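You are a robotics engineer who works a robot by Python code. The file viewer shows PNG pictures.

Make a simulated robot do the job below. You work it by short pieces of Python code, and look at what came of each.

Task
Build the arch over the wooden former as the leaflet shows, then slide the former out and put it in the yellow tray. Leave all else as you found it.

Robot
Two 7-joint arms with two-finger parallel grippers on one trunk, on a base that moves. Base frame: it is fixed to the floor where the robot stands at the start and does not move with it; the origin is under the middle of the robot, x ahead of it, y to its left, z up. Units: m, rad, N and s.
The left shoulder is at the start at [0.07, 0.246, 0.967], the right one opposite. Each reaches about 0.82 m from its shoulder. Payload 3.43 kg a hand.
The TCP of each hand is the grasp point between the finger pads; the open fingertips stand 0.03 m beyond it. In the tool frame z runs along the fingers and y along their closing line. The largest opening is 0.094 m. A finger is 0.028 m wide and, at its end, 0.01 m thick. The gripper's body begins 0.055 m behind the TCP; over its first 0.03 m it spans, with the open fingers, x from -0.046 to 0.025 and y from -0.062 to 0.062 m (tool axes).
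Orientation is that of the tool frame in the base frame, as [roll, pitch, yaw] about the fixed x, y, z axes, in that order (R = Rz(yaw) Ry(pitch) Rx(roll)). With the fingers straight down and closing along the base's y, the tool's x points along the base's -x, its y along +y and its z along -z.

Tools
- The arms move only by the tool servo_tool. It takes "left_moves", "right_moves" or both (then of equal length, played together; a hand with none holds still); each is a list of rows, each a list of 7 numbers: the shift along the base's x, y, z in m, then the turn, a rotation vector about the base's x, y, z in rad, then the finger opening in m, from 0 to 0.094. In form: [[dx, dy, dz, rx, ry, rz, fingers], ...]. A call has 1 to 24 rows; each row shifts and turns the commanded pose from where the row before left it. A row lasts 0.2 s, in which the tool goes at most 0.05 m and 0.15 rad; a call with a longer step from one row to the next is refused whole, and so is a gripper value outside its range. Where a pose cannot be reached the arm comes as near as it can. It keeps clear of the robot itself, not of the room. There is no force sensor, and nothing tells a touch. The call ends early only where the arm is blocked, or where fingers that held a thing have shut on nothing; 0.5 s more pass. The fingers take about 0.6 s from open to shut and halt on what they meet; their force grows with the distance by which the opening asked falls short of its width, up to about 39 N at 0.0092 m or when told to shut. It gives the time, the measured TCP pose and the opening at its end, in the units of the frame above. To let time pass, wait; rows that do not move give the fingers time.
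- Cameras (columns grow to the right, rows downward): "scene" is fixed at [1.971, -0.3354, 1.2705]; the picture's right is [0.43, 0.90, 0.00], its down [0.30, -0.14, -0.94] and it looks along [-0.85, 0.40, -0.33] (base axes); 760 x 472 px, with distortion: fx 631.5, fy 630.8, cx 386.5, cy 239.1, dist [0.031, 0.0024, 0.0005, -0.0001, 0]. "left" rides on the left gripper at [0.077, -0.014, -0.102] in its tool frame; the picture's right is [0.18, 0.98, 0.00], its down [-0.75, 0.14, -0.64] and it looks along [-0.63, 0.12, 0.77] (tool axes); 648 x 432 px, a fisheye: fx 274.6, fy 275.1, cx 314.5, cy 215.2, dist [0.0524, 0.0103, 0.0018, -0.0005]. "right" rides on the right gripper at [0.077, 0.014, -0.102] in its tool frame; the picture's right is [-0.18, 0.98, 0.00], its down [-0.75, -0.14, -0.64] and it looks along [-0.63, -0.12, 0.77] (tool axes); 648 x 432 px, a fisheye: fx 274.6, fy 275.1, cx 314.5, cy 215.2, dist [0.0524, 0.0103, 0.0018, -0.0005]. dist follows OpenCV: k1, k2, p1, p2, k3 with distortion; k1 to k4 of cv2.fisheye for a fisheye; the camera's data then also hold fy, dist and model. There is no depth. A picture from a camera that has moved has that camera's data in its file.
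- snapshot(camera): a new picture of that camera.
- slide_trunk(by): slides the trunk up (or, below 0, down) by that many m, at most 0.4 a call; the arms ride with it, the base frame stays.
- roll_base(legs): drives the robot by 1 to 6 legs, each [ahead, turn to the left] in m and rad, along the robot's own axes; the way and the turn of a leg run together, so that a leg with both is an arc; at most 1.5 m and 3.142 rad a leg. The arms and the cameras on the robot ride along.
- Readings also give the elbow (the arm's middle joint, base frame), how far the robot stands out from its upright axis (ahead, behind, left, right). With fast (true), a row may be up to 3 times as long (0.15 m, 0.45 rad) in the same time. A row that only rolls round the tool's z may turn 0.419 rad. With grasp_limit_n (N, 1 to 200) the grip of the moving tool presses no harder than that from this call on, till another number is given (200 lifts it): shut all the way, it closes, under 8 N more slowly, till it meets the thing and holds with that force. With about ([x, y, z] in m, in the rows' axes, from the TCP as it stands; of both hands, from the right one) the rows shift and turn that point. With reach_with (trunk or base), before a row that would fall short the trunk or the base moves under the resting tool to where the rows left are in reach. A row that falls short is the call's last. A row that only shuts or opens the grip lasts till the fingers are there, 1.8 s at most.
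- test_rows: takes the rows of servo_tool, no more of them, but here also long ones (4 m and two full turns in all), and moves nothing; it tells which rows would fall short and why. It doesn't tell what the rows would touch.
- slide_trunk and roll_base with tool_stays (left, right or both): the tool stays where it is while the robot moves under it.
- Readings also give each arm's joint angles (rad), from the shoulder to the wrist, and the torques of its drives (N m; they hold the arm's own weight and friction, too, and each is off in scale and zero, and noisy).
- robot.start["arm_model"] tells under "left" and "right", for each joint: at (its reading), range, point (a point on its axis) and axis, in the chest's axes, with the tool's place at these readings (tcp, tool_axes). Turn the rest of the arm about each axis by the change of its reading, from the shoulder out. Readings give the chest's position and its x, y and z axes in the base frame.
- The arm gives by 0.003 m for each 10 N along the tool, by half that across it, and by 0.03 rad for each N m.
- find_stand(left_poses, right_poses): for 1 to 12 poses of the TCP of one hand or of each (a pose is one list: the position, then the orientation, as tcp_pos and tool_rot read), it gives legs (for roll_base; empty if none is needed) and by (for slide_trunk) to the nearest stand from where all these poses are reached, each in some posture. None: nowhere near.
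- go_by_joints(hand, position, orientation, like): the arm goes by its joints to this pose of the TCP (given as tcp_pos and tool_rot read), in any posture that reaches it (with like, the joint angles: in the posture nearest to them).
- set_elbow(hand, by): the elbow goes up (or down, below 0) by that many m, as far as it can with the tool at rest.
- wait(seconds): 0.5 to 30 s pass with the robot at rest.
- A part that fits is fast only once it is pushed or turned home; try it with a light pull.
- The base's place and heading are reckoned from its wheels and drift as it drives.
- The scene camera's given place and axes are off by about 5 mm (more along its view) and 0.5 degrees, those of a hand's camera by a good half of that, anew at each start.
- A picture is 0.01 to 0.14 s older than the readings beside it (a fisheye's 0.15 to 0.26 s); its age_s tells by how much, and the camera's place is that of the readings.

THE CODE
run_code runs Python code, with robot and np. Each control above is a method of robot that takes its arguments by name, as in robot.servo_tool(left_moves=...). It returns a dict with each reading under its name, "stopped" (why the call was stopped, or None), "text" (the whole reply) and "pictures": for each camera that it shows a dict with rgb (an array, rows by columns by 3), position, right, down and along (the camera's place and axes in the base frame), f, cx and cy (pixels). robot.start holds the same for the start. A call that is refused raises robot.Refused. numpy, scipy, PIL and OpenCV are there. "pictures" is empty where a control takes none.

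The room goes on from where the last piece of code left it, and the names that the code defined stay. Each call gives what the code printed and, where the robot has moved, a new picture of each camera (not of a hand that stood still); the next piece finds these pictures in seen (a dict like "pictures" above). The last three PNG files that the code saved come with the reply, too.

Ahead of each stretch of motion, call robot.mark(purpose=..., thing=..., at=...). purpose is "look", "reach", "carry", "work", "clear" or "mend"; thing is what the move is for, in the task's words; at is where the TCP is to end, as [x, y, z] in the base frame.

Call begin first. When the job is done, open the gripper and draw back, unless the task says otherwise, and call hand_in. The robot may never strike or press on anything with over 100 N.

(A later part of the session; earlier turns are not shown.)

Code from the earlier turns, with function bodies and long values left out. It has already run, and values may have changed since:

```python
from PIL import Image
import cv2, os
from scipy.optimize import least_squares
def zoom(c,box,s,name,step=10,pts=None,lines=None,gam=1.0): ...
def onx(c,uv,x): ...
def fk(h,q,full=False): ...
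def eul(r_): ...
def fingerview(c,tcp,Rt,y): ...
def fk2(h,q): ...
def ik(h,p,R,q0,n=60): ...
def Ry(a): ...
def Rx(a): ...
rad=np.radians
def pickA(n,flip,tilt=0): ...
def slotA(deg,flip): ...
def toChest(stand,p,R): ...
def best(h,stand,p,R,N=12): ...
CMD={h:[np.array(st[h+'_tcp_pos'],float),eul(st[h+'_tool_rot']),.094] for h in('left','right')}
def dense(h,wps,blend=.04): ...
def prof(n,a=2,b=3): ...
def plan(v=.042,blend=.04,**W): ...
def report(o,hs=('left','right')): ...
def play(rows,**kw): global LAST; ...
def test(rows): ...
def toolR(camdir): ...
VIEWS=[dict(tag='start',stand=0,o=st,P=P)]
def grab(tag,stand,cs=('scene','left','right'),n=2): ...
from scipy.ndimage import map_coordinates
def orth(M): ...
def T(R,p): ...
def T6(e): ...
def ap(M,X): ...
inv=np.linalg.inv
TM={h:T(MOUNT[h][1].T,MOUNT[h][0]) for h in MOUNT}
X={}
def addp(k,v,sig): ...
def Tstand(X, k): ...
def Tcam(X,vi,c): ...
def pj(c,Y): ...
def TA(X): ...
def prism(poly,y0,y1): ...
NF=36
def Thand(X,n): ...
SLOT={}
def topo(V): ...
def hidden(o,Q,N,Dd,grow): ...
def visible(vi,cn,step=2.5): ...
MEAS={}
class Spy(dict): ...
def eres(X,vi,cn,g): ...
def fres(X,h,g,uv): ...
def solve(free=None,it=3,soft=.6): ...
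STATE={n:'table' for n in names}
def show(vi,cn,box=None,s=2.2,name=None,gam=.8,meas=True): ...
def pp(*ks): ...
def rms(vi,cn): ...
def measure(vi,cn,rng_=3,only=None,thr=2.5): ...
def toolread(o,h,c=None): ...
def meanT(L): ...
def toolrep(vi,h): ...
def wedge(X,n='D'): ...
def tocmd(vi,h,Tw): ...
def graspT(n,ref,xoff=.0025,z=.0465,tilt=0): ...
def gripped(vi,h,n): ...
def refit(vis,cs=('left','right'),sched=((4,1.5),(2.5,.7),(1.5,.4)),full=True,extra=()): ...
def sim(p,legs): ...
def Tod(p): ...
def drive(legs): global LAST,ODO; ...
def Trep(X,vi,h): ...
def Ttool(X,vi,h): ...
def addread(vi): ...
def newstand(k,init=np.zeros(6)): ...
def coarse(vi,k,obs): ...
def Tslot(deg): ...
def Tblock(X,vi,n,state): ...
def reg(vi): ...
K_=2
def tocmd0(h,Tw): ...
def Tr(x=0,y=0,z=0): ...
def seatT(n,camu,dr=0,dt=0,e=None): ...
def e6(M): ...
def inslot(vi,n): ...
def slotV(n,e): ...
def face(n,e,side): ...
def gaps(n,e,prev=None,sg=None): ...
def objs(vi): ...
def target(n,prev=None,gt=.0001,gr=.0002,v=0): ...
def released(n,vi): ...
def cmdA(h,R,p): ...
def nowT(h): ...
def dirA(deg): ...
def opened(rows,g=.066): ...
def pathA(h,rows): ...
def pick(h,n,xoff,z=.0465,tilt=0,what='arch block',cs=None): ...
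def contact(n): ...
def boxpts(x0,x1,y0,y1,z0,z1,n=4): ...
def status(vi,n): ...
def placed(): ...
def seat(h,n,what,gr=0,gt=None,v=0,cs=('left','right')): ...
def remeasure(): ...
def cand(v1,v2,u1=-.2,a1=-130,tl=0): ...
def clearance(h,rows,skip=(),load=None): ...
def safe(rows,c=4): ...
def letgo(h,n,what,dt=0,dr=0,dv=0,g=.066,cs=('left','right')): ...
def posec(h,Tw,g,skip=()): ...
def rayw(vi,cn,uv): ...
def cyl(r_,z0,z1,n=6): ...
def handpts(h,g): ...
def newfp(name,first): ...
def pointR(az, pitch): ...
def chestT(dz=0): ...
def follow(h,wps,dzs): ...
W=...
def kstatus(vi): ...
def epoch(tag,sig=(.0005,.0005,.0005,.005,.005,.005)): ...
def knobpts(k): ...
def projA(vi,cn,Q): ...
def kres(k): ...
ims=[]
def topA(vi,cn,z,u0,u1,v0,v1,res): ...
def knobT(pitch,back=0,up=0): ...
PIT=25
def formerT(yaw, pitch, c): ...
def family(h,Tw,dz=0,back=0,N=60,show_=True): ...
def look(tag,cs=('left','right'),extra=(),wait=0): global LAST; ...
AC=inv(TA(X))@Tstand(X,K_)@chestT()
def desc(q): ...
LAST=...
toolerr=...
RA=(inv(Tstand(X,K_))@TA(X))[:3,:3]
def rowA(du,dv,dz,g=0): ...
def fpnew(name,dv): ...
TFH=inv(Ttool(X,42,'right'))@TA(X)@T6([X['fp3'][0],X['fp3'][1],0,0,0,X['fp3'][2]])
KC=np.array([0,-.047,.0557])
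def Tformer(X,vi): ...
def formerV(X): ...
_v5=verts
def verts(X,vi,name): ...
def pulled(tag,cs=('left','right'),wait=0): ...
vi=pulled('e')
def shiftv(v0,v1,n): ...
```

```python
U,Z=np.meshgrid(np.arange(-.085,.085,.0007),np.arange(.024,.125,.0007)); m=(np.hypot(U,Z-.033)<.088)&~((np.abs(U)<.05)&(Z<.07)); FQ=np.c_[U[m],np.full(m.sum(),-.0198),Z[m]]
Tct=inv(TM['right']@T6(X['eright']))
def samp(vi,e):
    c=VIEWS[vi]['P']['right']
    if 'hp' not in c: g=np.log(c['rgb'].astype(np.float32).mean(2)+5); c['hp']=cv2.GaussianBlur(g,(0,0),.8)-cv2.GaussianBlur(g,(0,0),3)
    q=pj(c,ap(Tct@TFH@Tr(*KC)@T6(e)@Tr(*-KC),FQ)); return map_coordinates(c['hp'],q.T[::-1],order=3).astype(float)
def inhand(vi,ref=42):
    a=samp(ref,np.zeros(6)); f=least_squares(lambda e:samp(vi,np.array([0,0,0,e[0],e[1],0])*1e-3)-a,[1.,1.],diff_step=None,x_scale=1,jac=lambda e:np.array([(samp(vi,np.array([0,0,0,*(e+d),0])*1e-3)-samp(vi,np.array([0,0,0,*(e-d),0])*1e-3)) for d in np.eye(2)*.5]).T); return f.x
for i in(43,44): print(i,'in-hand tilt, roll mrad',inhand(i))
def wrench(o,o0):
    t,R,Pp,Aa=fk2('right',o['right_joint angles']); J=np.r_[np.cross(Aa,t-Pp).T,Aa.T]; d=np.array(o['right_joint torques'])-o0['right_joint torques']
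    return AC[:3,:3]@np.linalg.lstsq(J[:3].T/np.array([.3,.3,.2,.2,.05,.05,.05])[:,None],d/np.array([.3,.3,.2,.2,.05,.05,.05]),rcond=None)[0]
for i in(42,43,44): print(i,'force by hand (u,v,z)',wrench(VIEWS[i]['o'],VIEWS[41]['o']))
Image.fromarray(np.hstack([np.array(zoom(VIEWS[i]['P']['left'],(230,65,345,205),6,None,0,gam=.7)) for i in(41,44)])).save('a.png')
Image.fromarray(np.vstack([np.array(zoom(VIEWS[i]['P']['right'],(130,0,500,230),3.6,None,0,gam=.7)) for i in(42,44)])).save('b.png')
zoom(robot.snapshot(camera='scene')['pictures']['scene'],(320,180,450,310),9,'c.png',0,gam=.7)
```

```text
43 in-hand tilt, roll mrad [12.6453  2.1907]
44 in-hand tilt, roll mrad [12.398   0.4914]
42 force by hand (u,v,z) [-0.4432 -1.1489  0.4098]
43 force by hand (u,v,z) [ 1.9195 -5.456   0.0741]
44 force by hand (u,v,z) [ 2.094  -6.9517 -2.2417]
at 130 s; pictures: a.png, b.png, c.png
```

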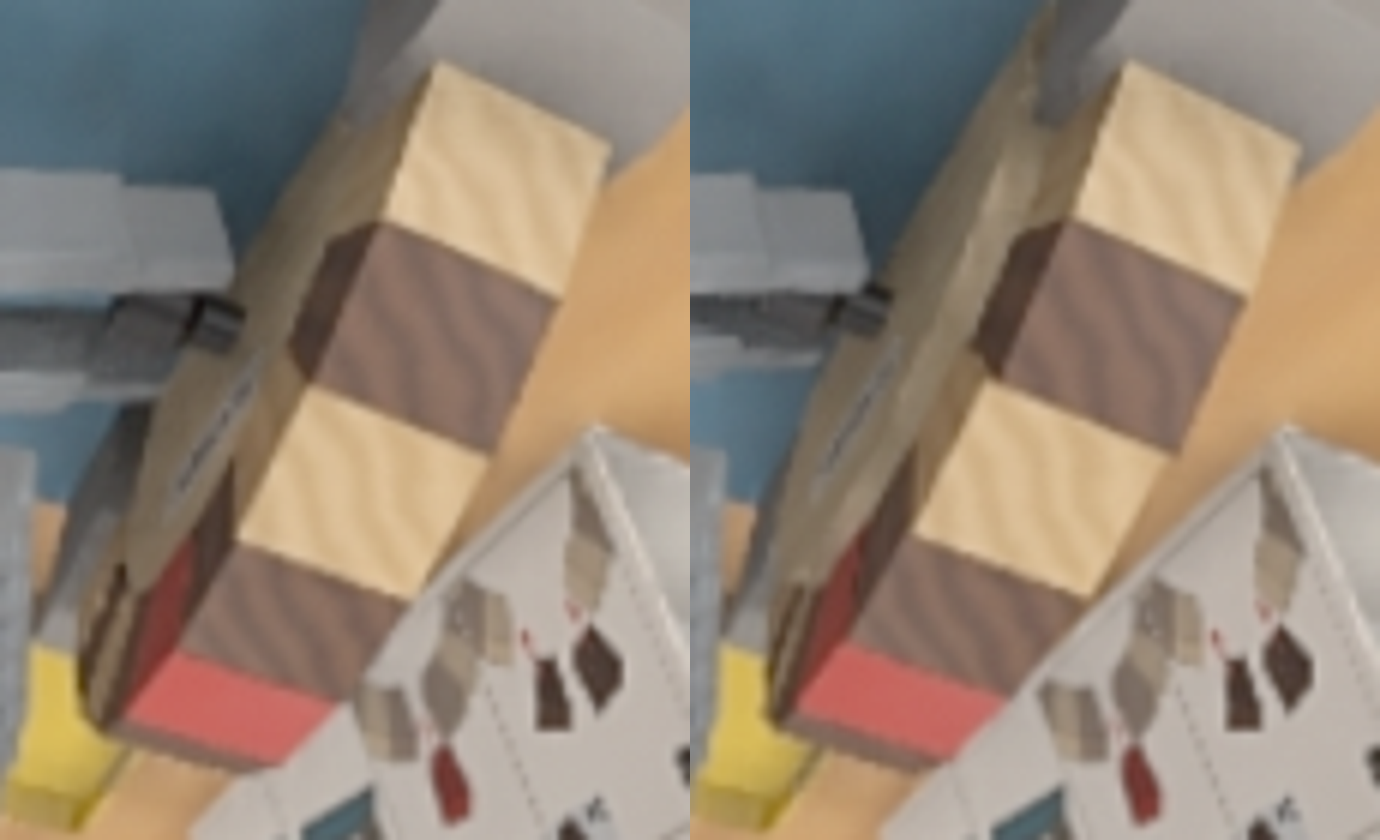

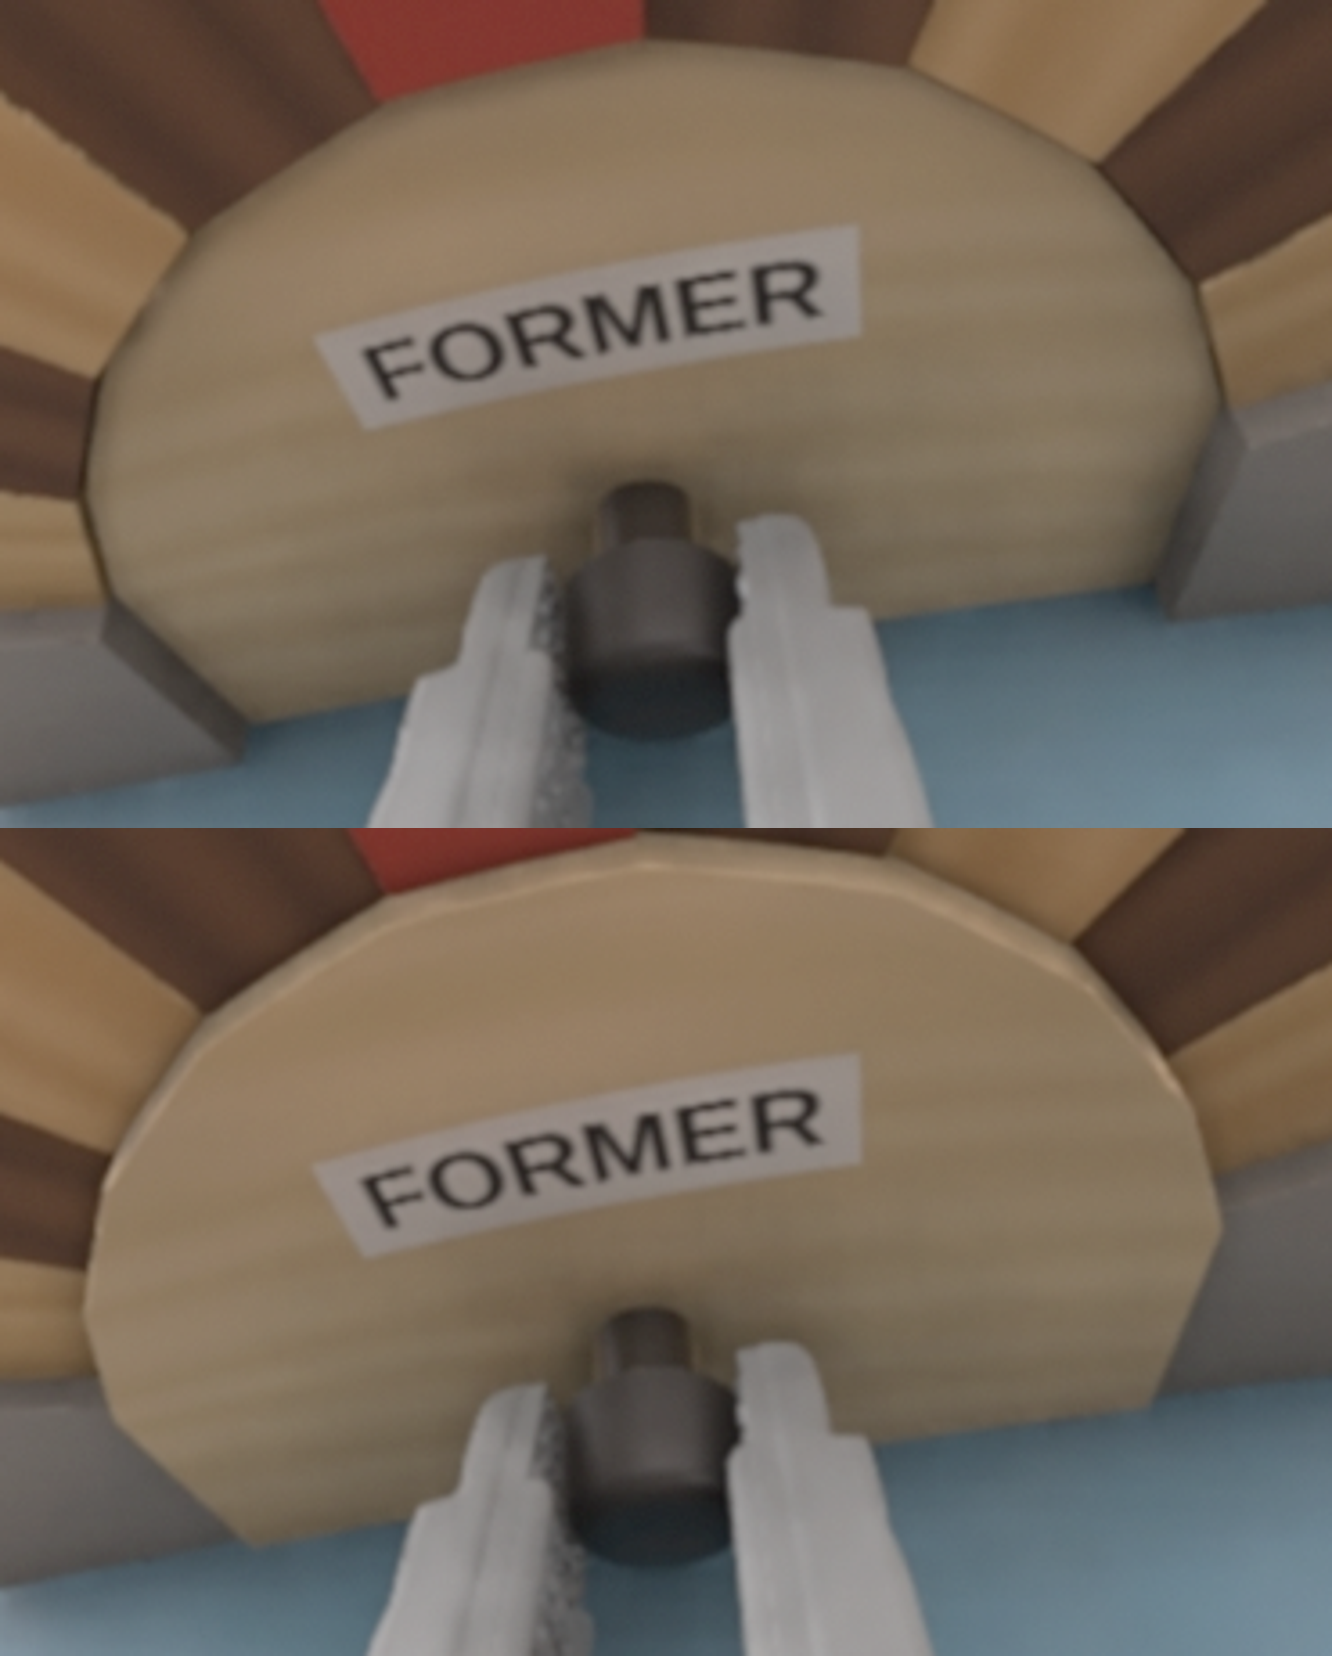

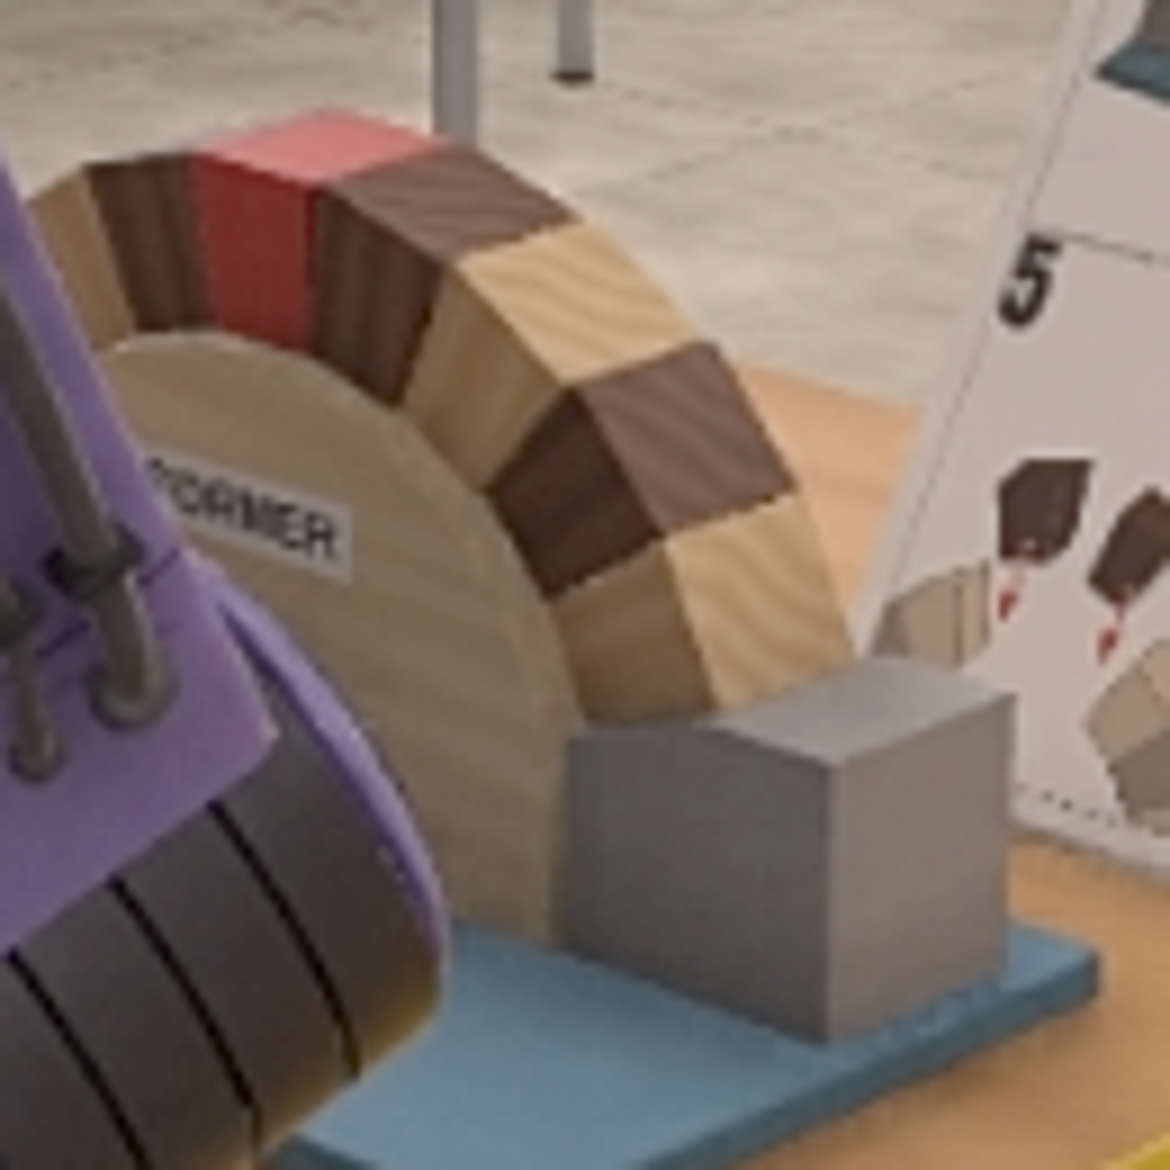

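```python
print(CMD)
print({k:(v if not isinstance(v,dict) else '...') for k,v in LAST.items() if k not in ('text','pictures')})
from PIL import Image
for c in ('scene','left','right'):
    p=robot.snapshot(camera=c)['pictures'][c]
    im=Image.fromarray(p['rgb']); im=im.resize((im.width*2,im.height*2),Image.LANCZOS); im.save(f'now_{c}.png')
```

```text
{'left': [array([0.6388, 0.0322, 1.0773]), array([[-0.6857, -0.6297,  0.3652],
       [-0.5566,  0.7769,  0.2944],
       [-0.469 , -0.0014, -0.8832]]), np.float64(0.09)], 'right': [array([0.8942, 0.0927, 0.823 ]), array([[-0.1463,  0.942 , -0.302 ],
       [ 0.3991,  0.3356,  0.8533],
       [ 0.9052,  0.0042, -0.425 ]]), np.float64(0.0)]}
{'stopped': None, 'time': 129.5, 'left_tcp_pos': [0.6394, 0.033, 1.0796], 'left_tool_rot': [-3.138, 0.491, -2.447], 'left_finger_gap': 0.089, 'left_joint angles': [2.323, 2.335, 1.312, 2.26, -0.578, -2.253, 0.04], 'left_joint torques': [0.71, -7.62, 6.36, 1.59, 0.38, 0.3, -0.01], 'left_elbow': [0.6117, -0.3109, 1.0761], 'right_tcp_pos': [0.8935, 0.0921, 0.8231], 'right_tool_rot': [3.135, -1.139, 1.914], 'right_finger_gap': 0.027, 'right_joint angles': [0.466, -0.094, 1.496, 1.443, -1.103, 1.501, 1.059], 'right_joint torques': [4.65, -7.18, 2.12, 6.21, -0.09, 0.15, 0.05], 'right_elbow': [1.2808, -0.0725, 0.9493], "right joints allow a turn about the tool's z of": [0.698, -3.316], 'trunk travel left (down, up)': [-0.787, 0.053], 'robot x, y, heading': [1.088, -0.2666, 1.543], 'stands out': [0.393, 0.272, 0.587, 0.309], 'chest position': [1.0888, -0.2637, 1.2056], 'chest axes': [[0.0224, 0.9997, -0.0004], [-0.9997, 0.0224, -0.0004], [-0.0004, 0.0004, 1.0]]}
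at 130 s; pictures: now_scene.png, now_left.png, now_right.png
```

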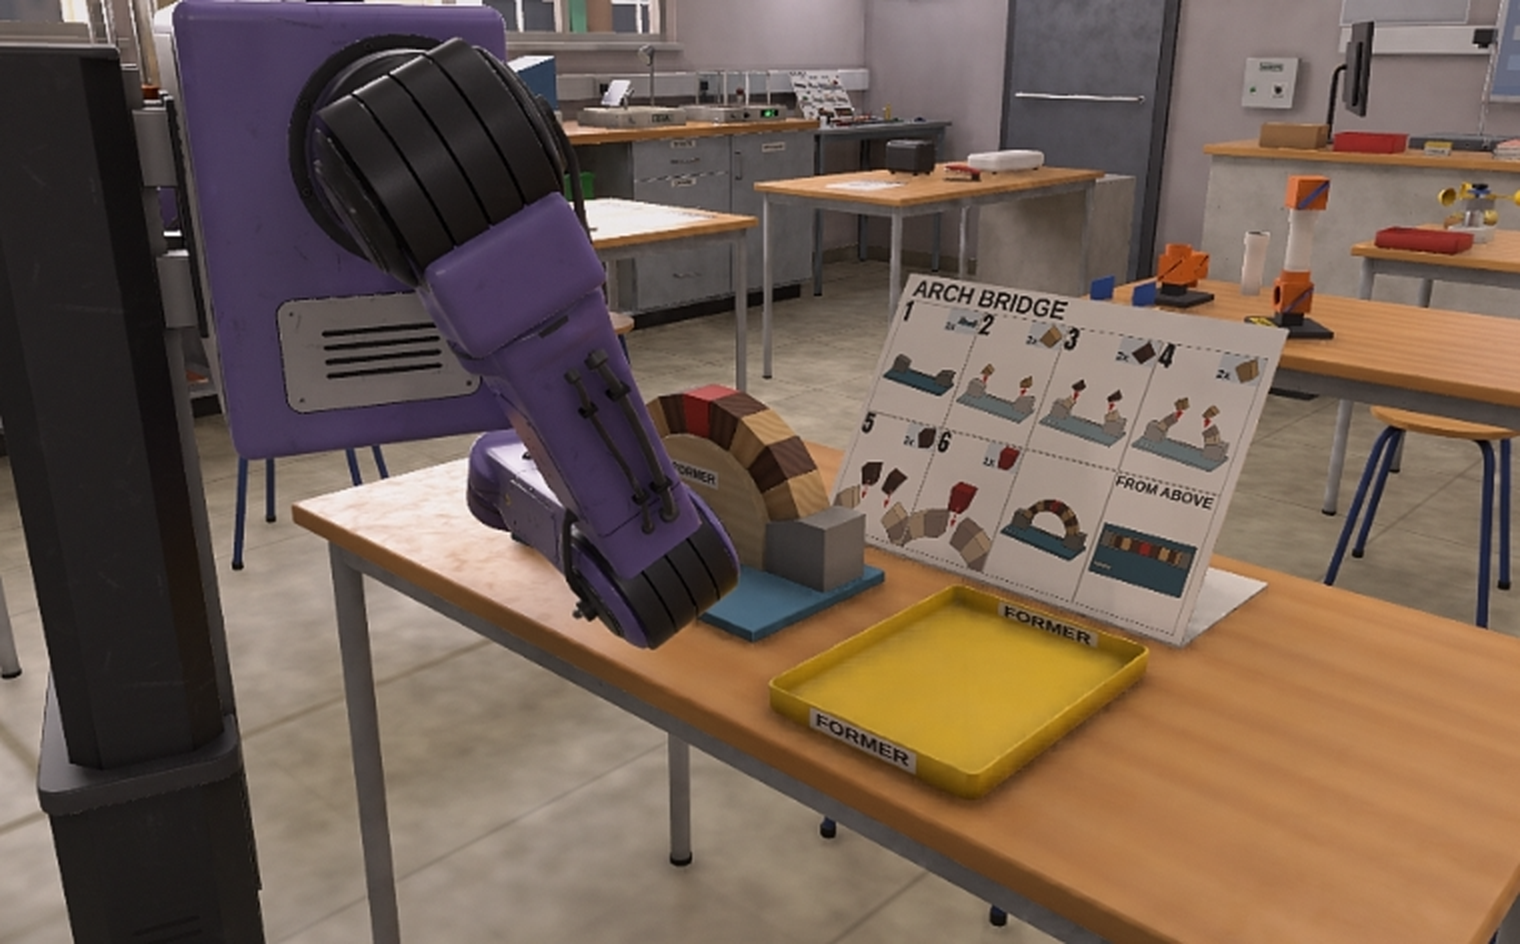

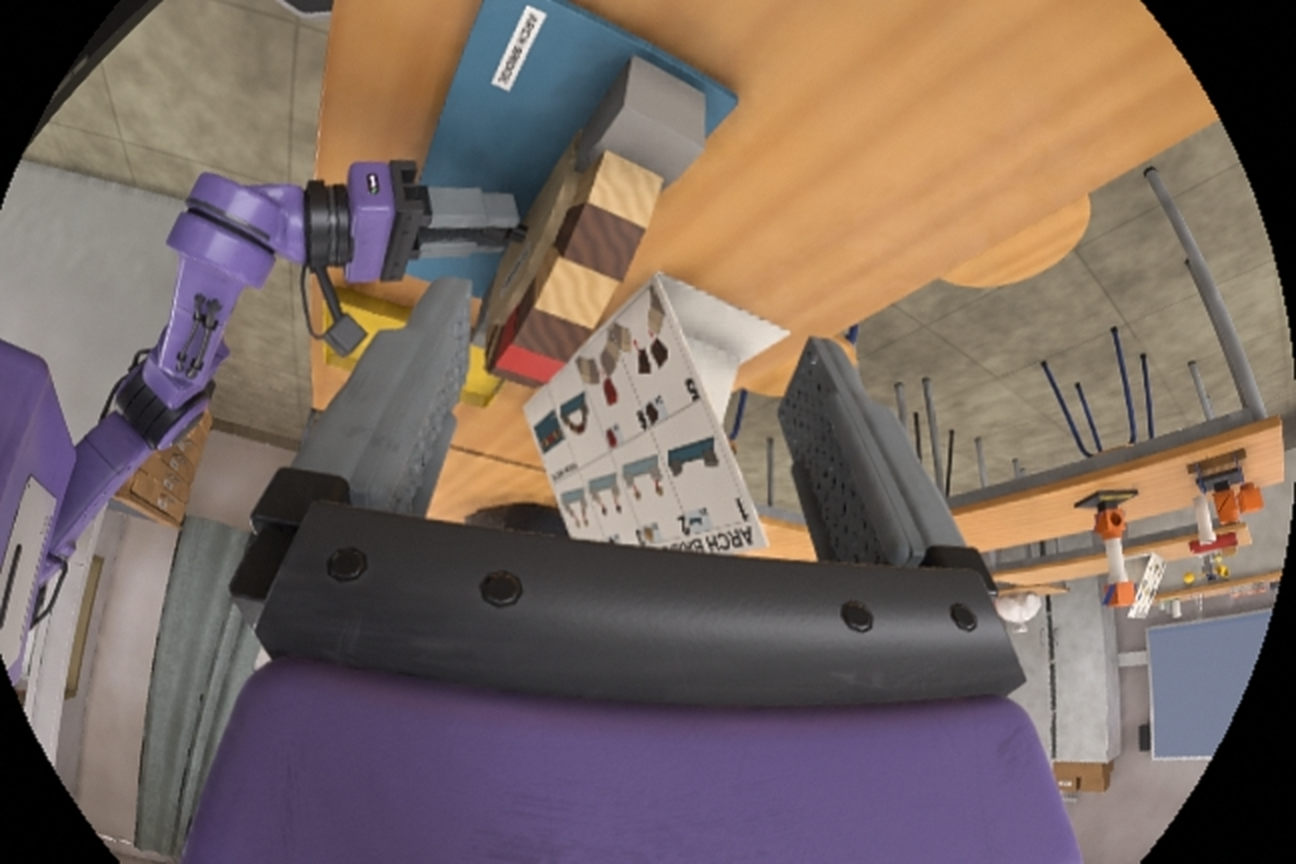

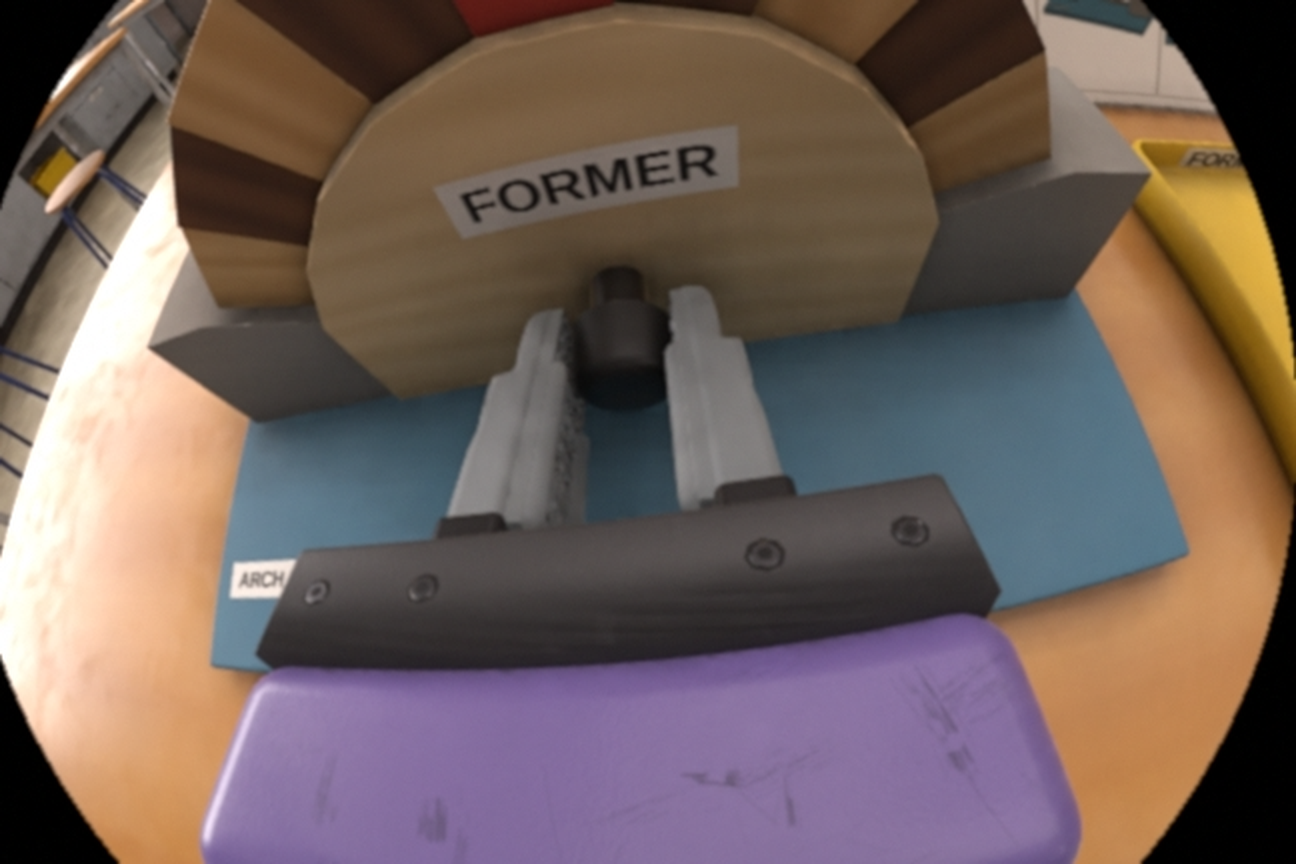

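```python
rows=np.array([rowA(0,1.5,.5),rowA(0,1.5,.7),rowA(0,1.5,.7),rowA(0,1.5,0),rowA(0,1.5,0)])
robot.mark(purpose='mend',thing='arch',at=(CMD['right'][0]+rows[:,:3].sum(0)).tolist())
o=play({'right':rows})
vi=pulled('f')
print('inhand',inhand(vi),'wrench',wrench(LAST,VIEWS[41]['o']).round(1))
print({n:shiftv(41,vi,n) for n in ('L1','D2','L2','D3','K')},{n:shiftv(41,44,n) for n in ('L1','D2','L2','D3','K')})
```

```text
right [0.8916, 0.0993, 0.8236] err mm [-0.1 -0.5 -1.3] deg [-0.19  0.05 -0.29] gap 0.027 q [0.476, -0.101, 1.506, 1.436, -1.077, 1.494, 1.051] elb [1.2802, -0.0706, 0.9518]
t 131.1 stopped None chest [1.0887, -0.264, 1.2055]
45 left {'D2': (43, 0.11), 'D3': (29, 0.12), 'D4': (19, 0.09), 'K': (23, 0.08), 'L1': (34, 0.14), 'L2': (40, 0.08), 'L4': (8, 0.12), 'plate': (103, 0.25), 'ab-': (78, 0.17), 'ab+': (12, 0.17), 'former': (33, 0.18)}
45 right {'D1': (45, 0.05), 'D2': (43, 0.06), 'D3': (65, 0.07), 'D4': (16, 0.14), 'K': (38, 0.08), 'L1': (50, 0.2), 'L2': (108, 0.11), 'L3': (43, 0.13), 'L4': (22, 0.04), 'plate': (85, 0.07), 'ab-': (120, 0.1), 'ab+': (132, 0.16), 'former': (113, 0.21)}
pad centre [  0.68 -55.04  55.96] rot [-5.4 -1.4 -2.1]
fhf [ 0.08  0.    0.03 -4.56  2.3  -0.06] +- [0.2  0.2  0.18 2.96 4.27 2.04]
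former in arch axes [ 0.69 -7.7  73.17 -8.79  2.59  2.94]
L1 [ -0.5  -0.6  -0.8 -16.7   2.6 -14.6] change [-0.02 -0.03  0.01]
D2 [ -0.2  -1.7  -0.8 -16.3  -1.8  -5.7] change [ 0.01 -0.24  0.01]
L2 [-0.  -4.9 -1.5  6.4  3.5 -5.1] change [ 0.21 -0.98 -0.36]
D3 [ 0.1 -5.1 -1.3  7.7 -1.6 -1.6] change [ 0.19 -0.4  -0.06]
K [ 0.4 -6.1 -1.1 -0.1 -1.5 -3.6] change [ 0.2  -0.26  0.15]
D4 [ 0.2 -3.7 -1.2  8.7 -2.1  0.4] change [-0.2  -0.29  0.1 ]
L4 [ 0.3 -2.9 -1.  11.   0.1 -1.7] change [-0.15 -0.93 -0.15]
D1 [-0.8 -1.3 -0.5 -1.5 -2.1 -1.5] change [-0.46 -0.74  0.01]
L3 [ 0.2 -0.2 -0.4 -5.4  5.3 -9.8] change [ 0.02 -0.08 -0.02]
[9.49, -9.57, 5.22, 7.99, -1.63, -0.67, 0.02]
inhand [-14.4435   0.4503] wrench [1.4 0.2 4.1]
{'L1': np.float64(-0.1), 'D2': np.float64(-1.5), 'L2': np.float64(-4.15), 'D3': np.float64(-4.55), 'K': np.float64(-5.45)} {'L1': np.float64(-0.0), 'D2': np.float64(-0.95), 'L2': np.float64(-3.1), 'D3': np.float64(-4.05), 'K': np.float64(-5.3)}
at 131 s; pictures: scene, right
```

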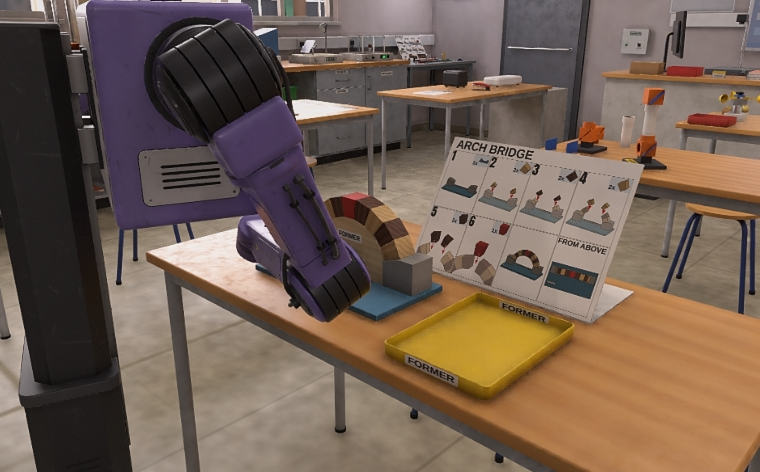

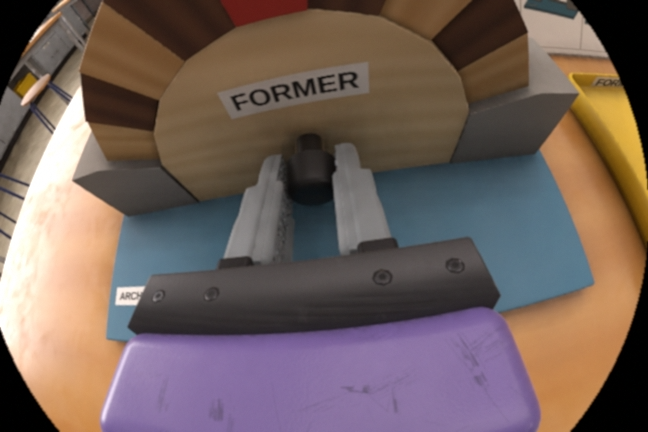

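```python
vi=pulled('g')
print('inhand',inhand(vi),'wrench',wrench(LAST,VIEWS[41]['o']).round(1))
print({n:float(shiftv(41,vi,n)) for n in ('L1','D2','L2','D3','K')})
for k in (41,42,43,44,45,46): toolerr(k)
for k in (41,43,44,45,46):
    print(k,{n:(X[VIEWS[k]['state'][n]][:3]*1e3).round(1).tolist() for n in sorted(SLOT,key=SLOT.get)})
zoom(VIEWS[vi]['P']['left'],(220,60,360,210),7,'zl.png',20)
zoom(robot.snapshot(camera='scene')['pictures']['scene'],(310,180,450,310),8,'zs.png',20)
```

```text
46 left {'D2': (43, 0.11), 'D3': (31, 0.12), 'D4': (20, 0.09), 'K': (25, 0.1), 'L1': (32, 0.15), 'L2': (41, 0.08), 'L4': (8, 0.12), 'plate': (103, 0.24), 'ab-': (79, 0.15), 'ab+': (12, 0.12), 'former': (32, 0.19)}
46 right {'D1': (49, 0.06), 'D2': (42, 0.06), 'D3': (62, 0.08), 'D4': (15, 0.15), 'K': (39, 0.09), 'L1': (53, 0.13), 'L2': (108, 0.1), 'L3': (44, 0.11), 'L4': (26, 0.06), 'plate': (85, 0.07), 'ab-': (122, 0.1), 'ab+': (131, 0.15), 'former': (114, 0.2)}
pad centre [  0.67 -55.02  55.95] rot [-5.7 -1.5 -2.2]
fhg [ 0.19  0.01  0.01 -4.55  3.93  0.92] +- [0.19 0.2  0.17 2.99 4.38 2.04]
former in arch axes [ 0.77 -7.67 73.13 -9.02  4.12  3.8 ]
L1 [ -0.5  -0.6  -0.8 -15.7   4.3 -16.3] change [-0.03  0.05 -0.07]
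D2 [ -0.1  -1.7  -0.8 -14.   -0.8  -4.1] change [ 0.   -0.    0.02]
L2 [ 0.  -4.9 -1.5  6.5  3.8 -4.9] change [ 0.04 -0.06 -0.03]
D3 [ 0.1 -5.2 -1.3  6.9 -2.2 -2.7] change [ 0.03 -0.04 -0.  ]
K [ 0.3 -6.3 -1.  -3.3 -0.6 -0.3] change [-0.03 -0.17  0.04]
D4 [ 0.2 -4.  -1.1  5.6 -3.2  5.1] change [-0.01 -0.23  0.03]
L4 [ 0.  -3.2 -0.9 10.  -0.8 -0.3] change [-0.23 -0.28  0.04]
D1 [-1.  -1.4 -0.5 -1.9 -3.4 -0.2] change [-0.15 -0.11 -0.05]
L3 [ 0.2 -0.2 -0.4 -3.6  6.  -9.4] change [-0.01  0.   -0.  ]
[9.49, -9.57, 5.22, 7.99, -1.63, -0.67, 0.02]
inhand [-14.4928   0.4385] wrench [1.4 0.2 4.1]
{'L1': -0.0, 'D2': -1.05, 'L2': -4.05, 'D3': -4.05, 'K': -5.0}
pad centre [ -0.7  -46.93  55.81] rot [-0.8 -1.1 -1.4]
pad centre [  0.22 -46.73  55.43] rot [-1.2 -1.6 -1.9]
pad centre [  0.37 -53.05  55.1 ] rot [-0.3 -2.5 -0.8]
pad centre [  0.25 -60.04  54.96] rot [ 2.5 -1.  -1.9]
pad centre [  0.7  -55.03  55.96] rot [-5.5 -1.3 -2. ]
pad centre [  0.67 -55.02  55.95] rot [-5.7 -1.5 -2.2]
41 {'L1': [0.1, -0.5, -0.7], 'D2': [0.1, -0.6, -1.1], 'L2': [0.0, -1.1, -1.2], 'D3': [-0.2, -0.5, -1.5], 'K': [0.2, -1.1, -0.6], 'D4': [0.4, 0.2, -1.1], 'L4': [0.2, 0.6, -0.6], 'D1': [-0.1, 0.5, -0.6], 'L3': [-0.4, -0.4, -0.5]}
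43 {'L1': [0.0, -0.5, -0.8], 'D2': [0.1, -0.8, -1.1], 'L2': [0.1, -1.7, -1.3], 'D3': [0.1, -1.8, -1.3], 'K': [0.3, -2.2, -1.0], 'D4': [0.1, -1.3, -0.9], 'L4': [-0.0, -0.1, -0.8], 'D1': [-0.3, 0.0, -0.7], 'L3': [-0.2, -0.2, -0.4]}
44 {'L1': [-0.4, -0.6, -0.8], 'D2': [-0.1, -1.5, -0.8], 'L2': [-0.2, -3.9, -1.1], 'D3': [-0.0, -4.8, -1.2], 'K': [0.2, -5.9, -1.2], 'D4': [0.3, -3.7, -1.2], 'L4': [0.2, -2.3, -0.8], 'D1': [-0.5, -0.7, -0.5], 'L3': [0.1, -0.1, -0.4]}
45 {'L1': [-0.5, -0.6, -0.7], 'D2': [-0.1, -1.7, -0.8], 'L2': [-0.0, -4.9, -1.5], 'D3': [0.1, -5.1, -1.3], 'K': [0.3, -6.1, -1.1], 'D4': [0.2, -3.8, -1.1], 'L4': [0.1, -3.1, -0.9], 'D1': [-0.8, -1.3, -0.5], 'L3': [0.1, -0.2, -0.4]}
46 {'L1': [-0.5, -0.6, -0.8], 'D2': [-0.1, -1.7, -0.8], 'L2': [0.0, -4.9, -1.5], 'D3': [0.1, -5.2, -1.3], 'K': [0.3, -6.3, -1.0], 'D4': [0.2, -4.0, -1.1], 'L4': [0.0, -3.2, -0.9], 'D1': [-1.0, -1.4, -0.5], 'L3': [0.2, -0.2, -0.4]}
at 131 s; pictures: zl.png, zs.png
```

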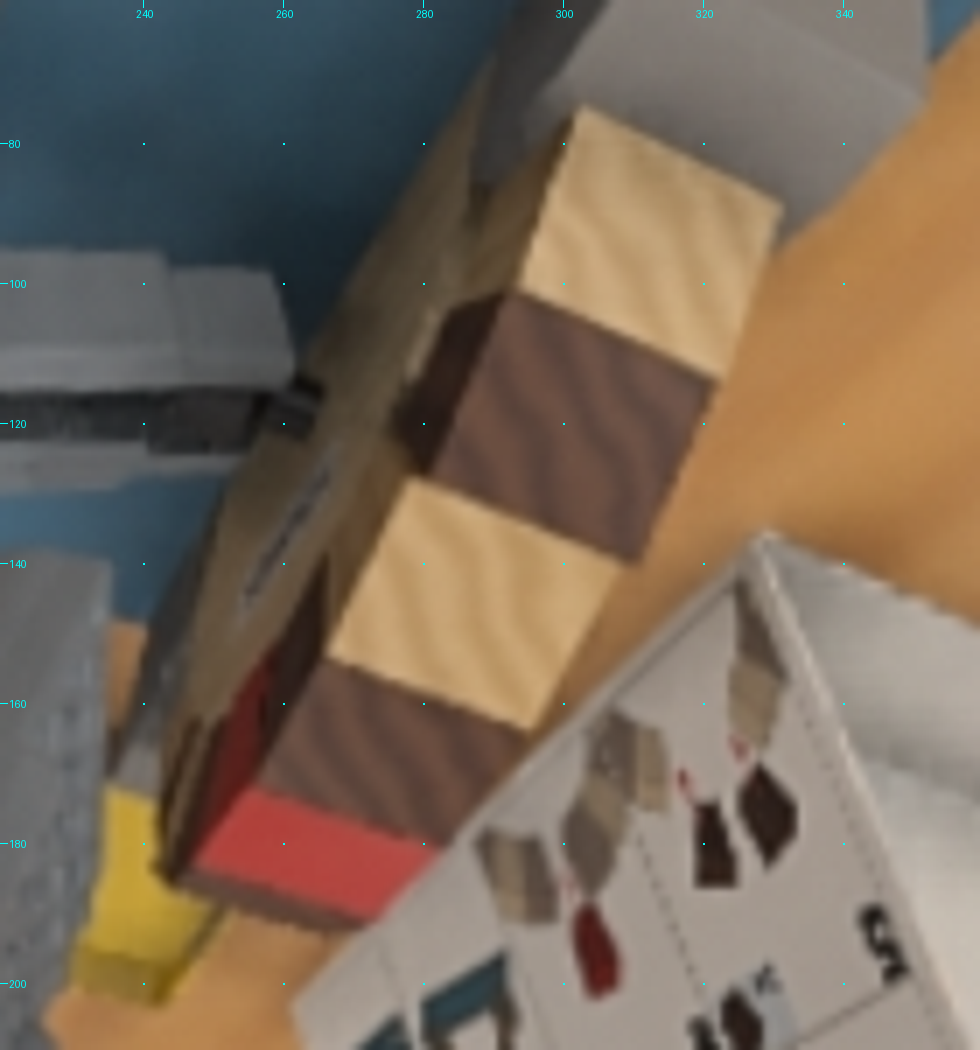

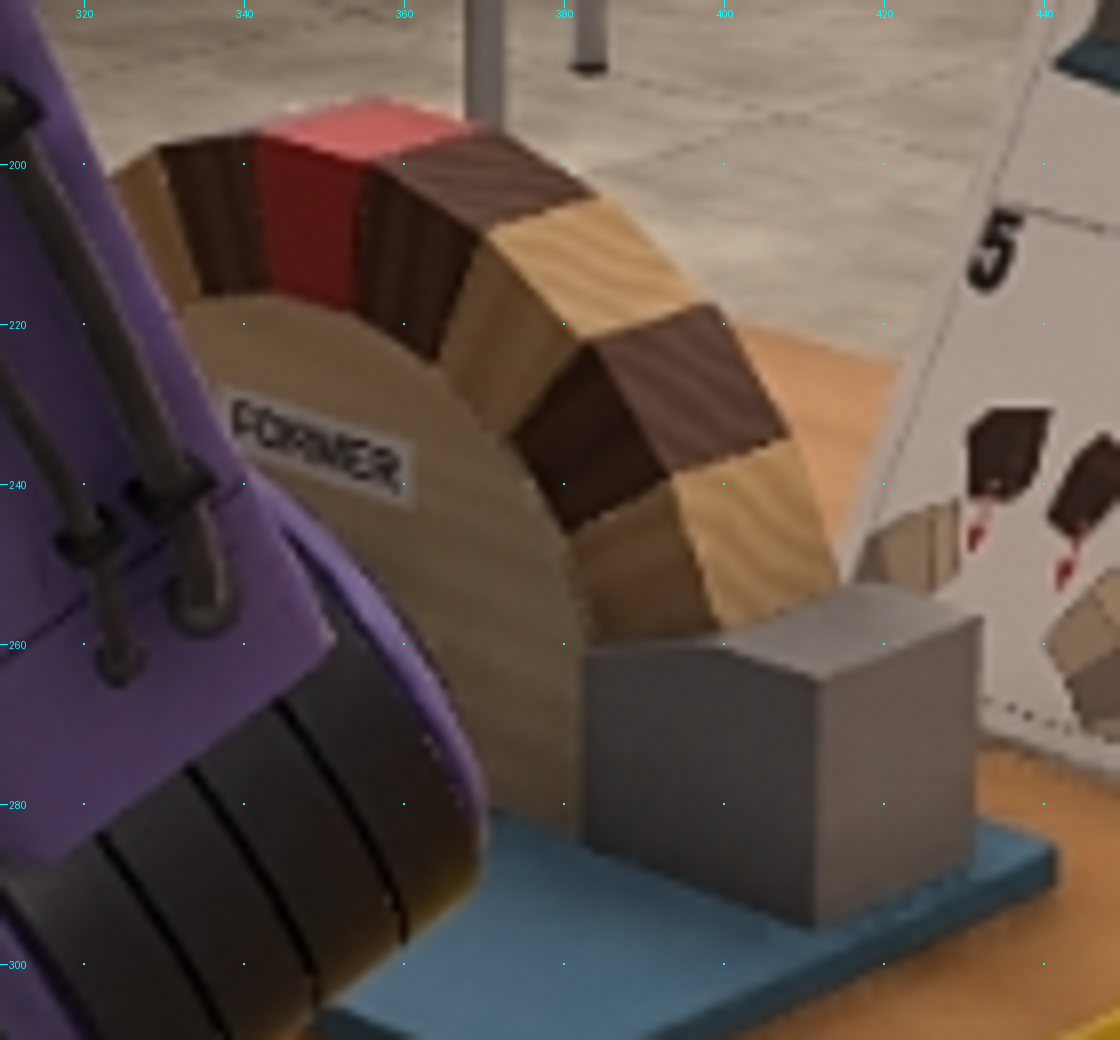

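```python
pre=np.array(Image.open('now_left.png').resize((648,432),Image.LANCZOS)).astype(np.float32)
preR=np.array(Image.open('now_right.png').resize((648,432),Image.LANCZOS))
preS=np.array(Image.open('now_scene.png').resize((760,472),Image.LANCZOS)).astype(np.float32)
def sh2(a,b,m):
    a=cv2.GaussianBlur(a.astype(np.float32),(0,0),.8); b=cv2.GaussianBlur(b.astype(np.float32),(0,0),.8)
    from scipy.ndimage import map_coordinates
    yy,xx=np.nonzero(m)
    x0,x1,y0,y1=max(xx.min()-12,0),xx.max()+12,max(yy.min()-12,0),yy.max()+12
    def r(d): return np.concatenate([map_coordinates(a[y0:y1,x0:x1,c],[yy-y0-d[1],xx-x0-d[0]],order=3,output=float,mode='nearest')*(1+d[2])-b[yy,xx,c] for c in range(3)])
    return least_squares(r,[0.,0.,0.],diff_step=None).x
def blockshift(a,b,n,v0=46):
    V=slotV(n,X[VIEWS[v0]['state'][n]])[[2,3,6,7]]; c=projA(v0,'left',V); m=np.zeros((432,648),np.uint8); cv2.fillConvexPoly(m,cv2.convexHull(c.astype(np.int32)),1); m=cv2.dilate(m,np.ones((5,5)))>0
    cc=V.mean(0); J=np.array([projA(v0,'left',cc+d)[0]-projA(v0,'left',cc)[0] for d in ([0,.001,0],[.0007,0,.0007])]).T
    return np.linalg.solve(J,sh2(a,b,m)[:2]).round(2).tolist()
L=lambda k:VIEWS[k]['P']['left']['rgb']
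for nm,a,b in (('41-42',L(41),L(42)),('42-43',L(42),L(43)),('43-44',L(43),L(44)),('44-pre',L(44),pre),('pre-45',pre,L(45)),('45-46',L(45),L(46))):
    print(nm,{n:blockshift(a,b,n) for n in ('L1','D2','L2','D3','K')})
ims=[zoom(x.astype(np.uint8),(230,60,340,205),4,None,0) for x in (L(42),L(44),pre,L(46))]
W=Image.new('RGB',(sum(i.width for i in ims),ims[0].height)); [W.paste(i,(k*ims[0].width,0)) for k,i in enumerate(ims)]; W.save('cmp.png')
print([ (k,VIEWS[k]['o']['time'],VIEWS[k]['P']['left'].get('age_s')) for k in range(41,47)])
```

```text
Traceback (most recent call last):
  File "code70", line 16, in <module>
    for nm,a,b in (('41-42',L(41),L(42)),('42-43',L(42),L(43)),('43-44',L(43),L(44)),('44-pre',L(44),pre),('pre-45',pre,L(45)),('45-46',L(45),L(46))):
                                  ~^^^^
  File "code70", line 15, in <lambda>
    L=lambda k:VIEWS[k]['P']['left']['rgb']
               ~~~~~~~~~~~~~^^^^^^^^
KeyError: 'left'
at 131 s; pictures: none, as the robot has not moved
```

```python
for nm,a,b in (('41-43',L(41),L(43)),('43-44',L(43),L(44)),('44-pre',L(44),pre),('pre-45',pre,L(45)),('45-46',L(45),L(46))):
    print(nm,{n:blockshift(a,b,n) for n in ('L1','D2','L2','D3','K')})
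ims=[zoom(x.astype(np.uint8),(230,60,340,205),4,None,0) for x in (L(41),L(44),pre,L(46))]
W_=Image.new('RGB',(sum(i.width for i in ims),ims[0].height)); [W_.paste(i,(k*ims[0].width,0)) for k,i in enumerate(ims)]; W_.save('cmp.png')
print([ (k,VIEWS[k]['o']['time'],VIEWS[k]['P']['right'].get('age_s')) for k in range(41,47)])
import types
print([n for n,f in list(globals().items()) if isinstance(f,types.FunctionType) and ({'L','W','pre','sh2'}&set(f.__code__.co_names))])
```

```text
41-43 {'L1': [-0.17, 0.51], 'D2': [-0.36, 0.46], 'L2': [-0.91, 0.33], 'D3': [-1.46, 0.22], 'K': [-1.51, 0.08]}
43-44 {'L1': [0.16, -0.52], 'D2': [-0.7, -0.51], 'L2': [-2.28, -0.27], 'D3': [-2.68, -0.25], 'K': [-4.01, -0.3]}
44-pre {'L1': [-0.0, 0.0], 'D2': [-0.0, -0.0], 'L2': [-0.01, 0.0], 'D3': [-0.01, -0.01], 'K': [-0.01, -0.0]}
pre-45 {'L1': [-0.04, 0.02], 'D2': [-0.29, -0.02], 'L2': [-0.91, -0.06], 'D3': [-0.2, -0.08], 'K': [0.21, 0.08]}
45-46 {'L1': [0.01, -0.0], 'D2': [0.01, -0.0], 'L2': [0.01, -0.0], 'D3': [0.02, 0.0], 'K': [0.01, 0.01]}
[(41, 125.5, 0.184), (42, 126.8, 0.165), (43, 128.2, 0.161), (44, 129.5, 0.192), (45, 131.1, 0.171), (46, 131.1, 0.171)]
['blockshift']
at 131 s; pictures: cmp.png
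```

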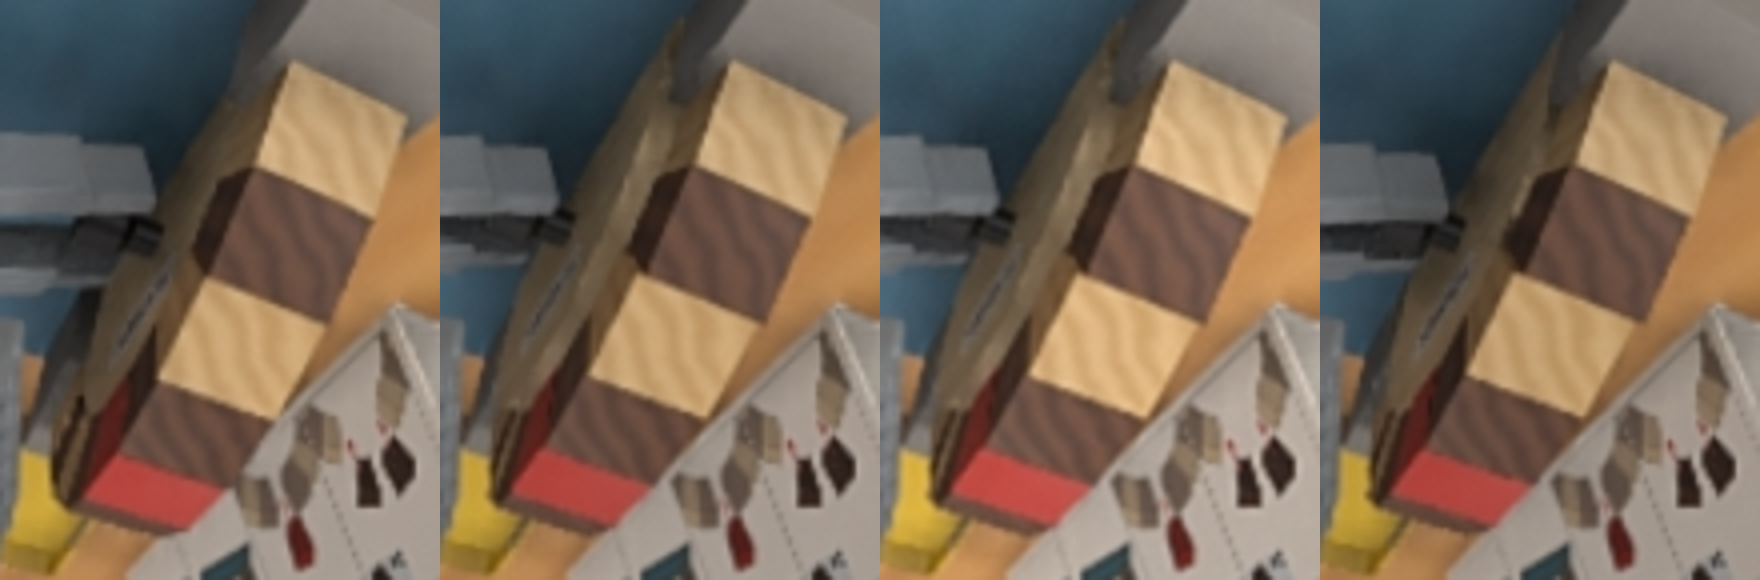

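```python
vi=pulled('h',wait=.5)
print('inhand',inhand(vi),'wrench',wrench(LAST,VIEWS[41]['o']).round(1))
print({n:blockshift(L(46),L(vi),n) for n in ('L1','D2','L2','D3','K')})
```

```text
right [0.8916, 0.0994, 0.8237] err mm [-0.1 -0.4 -1.2] deg [-0.26  0.07 -0.13] gap 0.027 q [0.476, -0.101, 1.506, 1.436, -1.075, 1.494, 1.049] elb [1.2788, -0.0684, 0.9513]
t 131.6 stopped None chest [1.0887, -0.264, 1.2056]
47 left {'D2': (43, 0.07), 'D3': (31, 0.1), 'D4': (18, 0.12), 'K': (24, 0.11), 'L1': (30, 0.17), 'L2': (41, 0.06), 'L4': (8, 0.12), 'plate': (104, 0.25), 'ab-': (78, 0.15), 'ab+': (12, 0.16), 'former': (32, 0.18)}
47 right {'D1': (47, 0.04), 'D2': (44, 0.07), 'D3': (66, 0.1), 'D4': (16, 0.1), 'K': (38, 0.03), 'L1': (54, 0.12), 'L2': (109, 0.1), 'L3': (49, 0.08), 'L4': (25, 0.04), 'plate': (85, 0.06), 'ab-': (117, 0.11), 'ab+': (131, 0.14), 'former': (120, 0.17)}
pad centre [  0.64 -54.77  56.07] rot [-7.1 -2.  -1.6]
fhh [ 0.26 -0.08  0.   -3.1   4.89  0.71] +- [0.19 0.19 0.16 2.95 4.06 1.85]
former in arch axes [ 0.81 -7.51 73.25 -8.96  4.55  4.12]
L1 [ -0.3  -0.7  -0.9 -14.9   7.6 -18.5] change [ 0.18 -0.09 -0.04]
D2 [-0.  -1.8 -0.8 -9.8  0.1 -3.7] change [ 0.12 -0.09 -0.08]
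L2 [ 0.  -4.8 -1.4  6.4  4.6 -4.2] change [-0.01  0.12  0.08]
D3 [ 0.2 -5.1 -1.2  1.2 -3.8 -3.5] change [0.02 0.05 0.07]
K [ 0.3 -6.  -1.1 -9.9 -2.4 -1. ] change [-0.05  0.21 -0.03]
D4 [ 0.3 -3.7 -1.2 -0.7 -3.2  8.1] change [ 0.11  0.3  -0.05]
L4 [-0.1 -3.  -0.9  7.4  1.1 -2.9] change [-0.13  0.14 -0.01]
D1 [-0.9 -1.1 -0.5 -1.  -3.7  1.6] change [0.1  0.25 0.05]
L3 [ 0.1 -0.1 -0.4 -1.3  6.8 -8.7] change [-0.04  0.1   0.05]
[9.23, -10.4, 5.2, 7.57, -1.78, -0.56, 0.04]
inhand [-15.2796   0.4676] wrench [ 2.1 -0.4  4.9]
{'L1': [0.02, 0.52], 'D2': [-0.01, 0.48], 'L2': [0.11, 0.25], 'D3': [0.05, 0.15], 'K': [0.32, 0.08]}
at 132 s; pictures: scene
```

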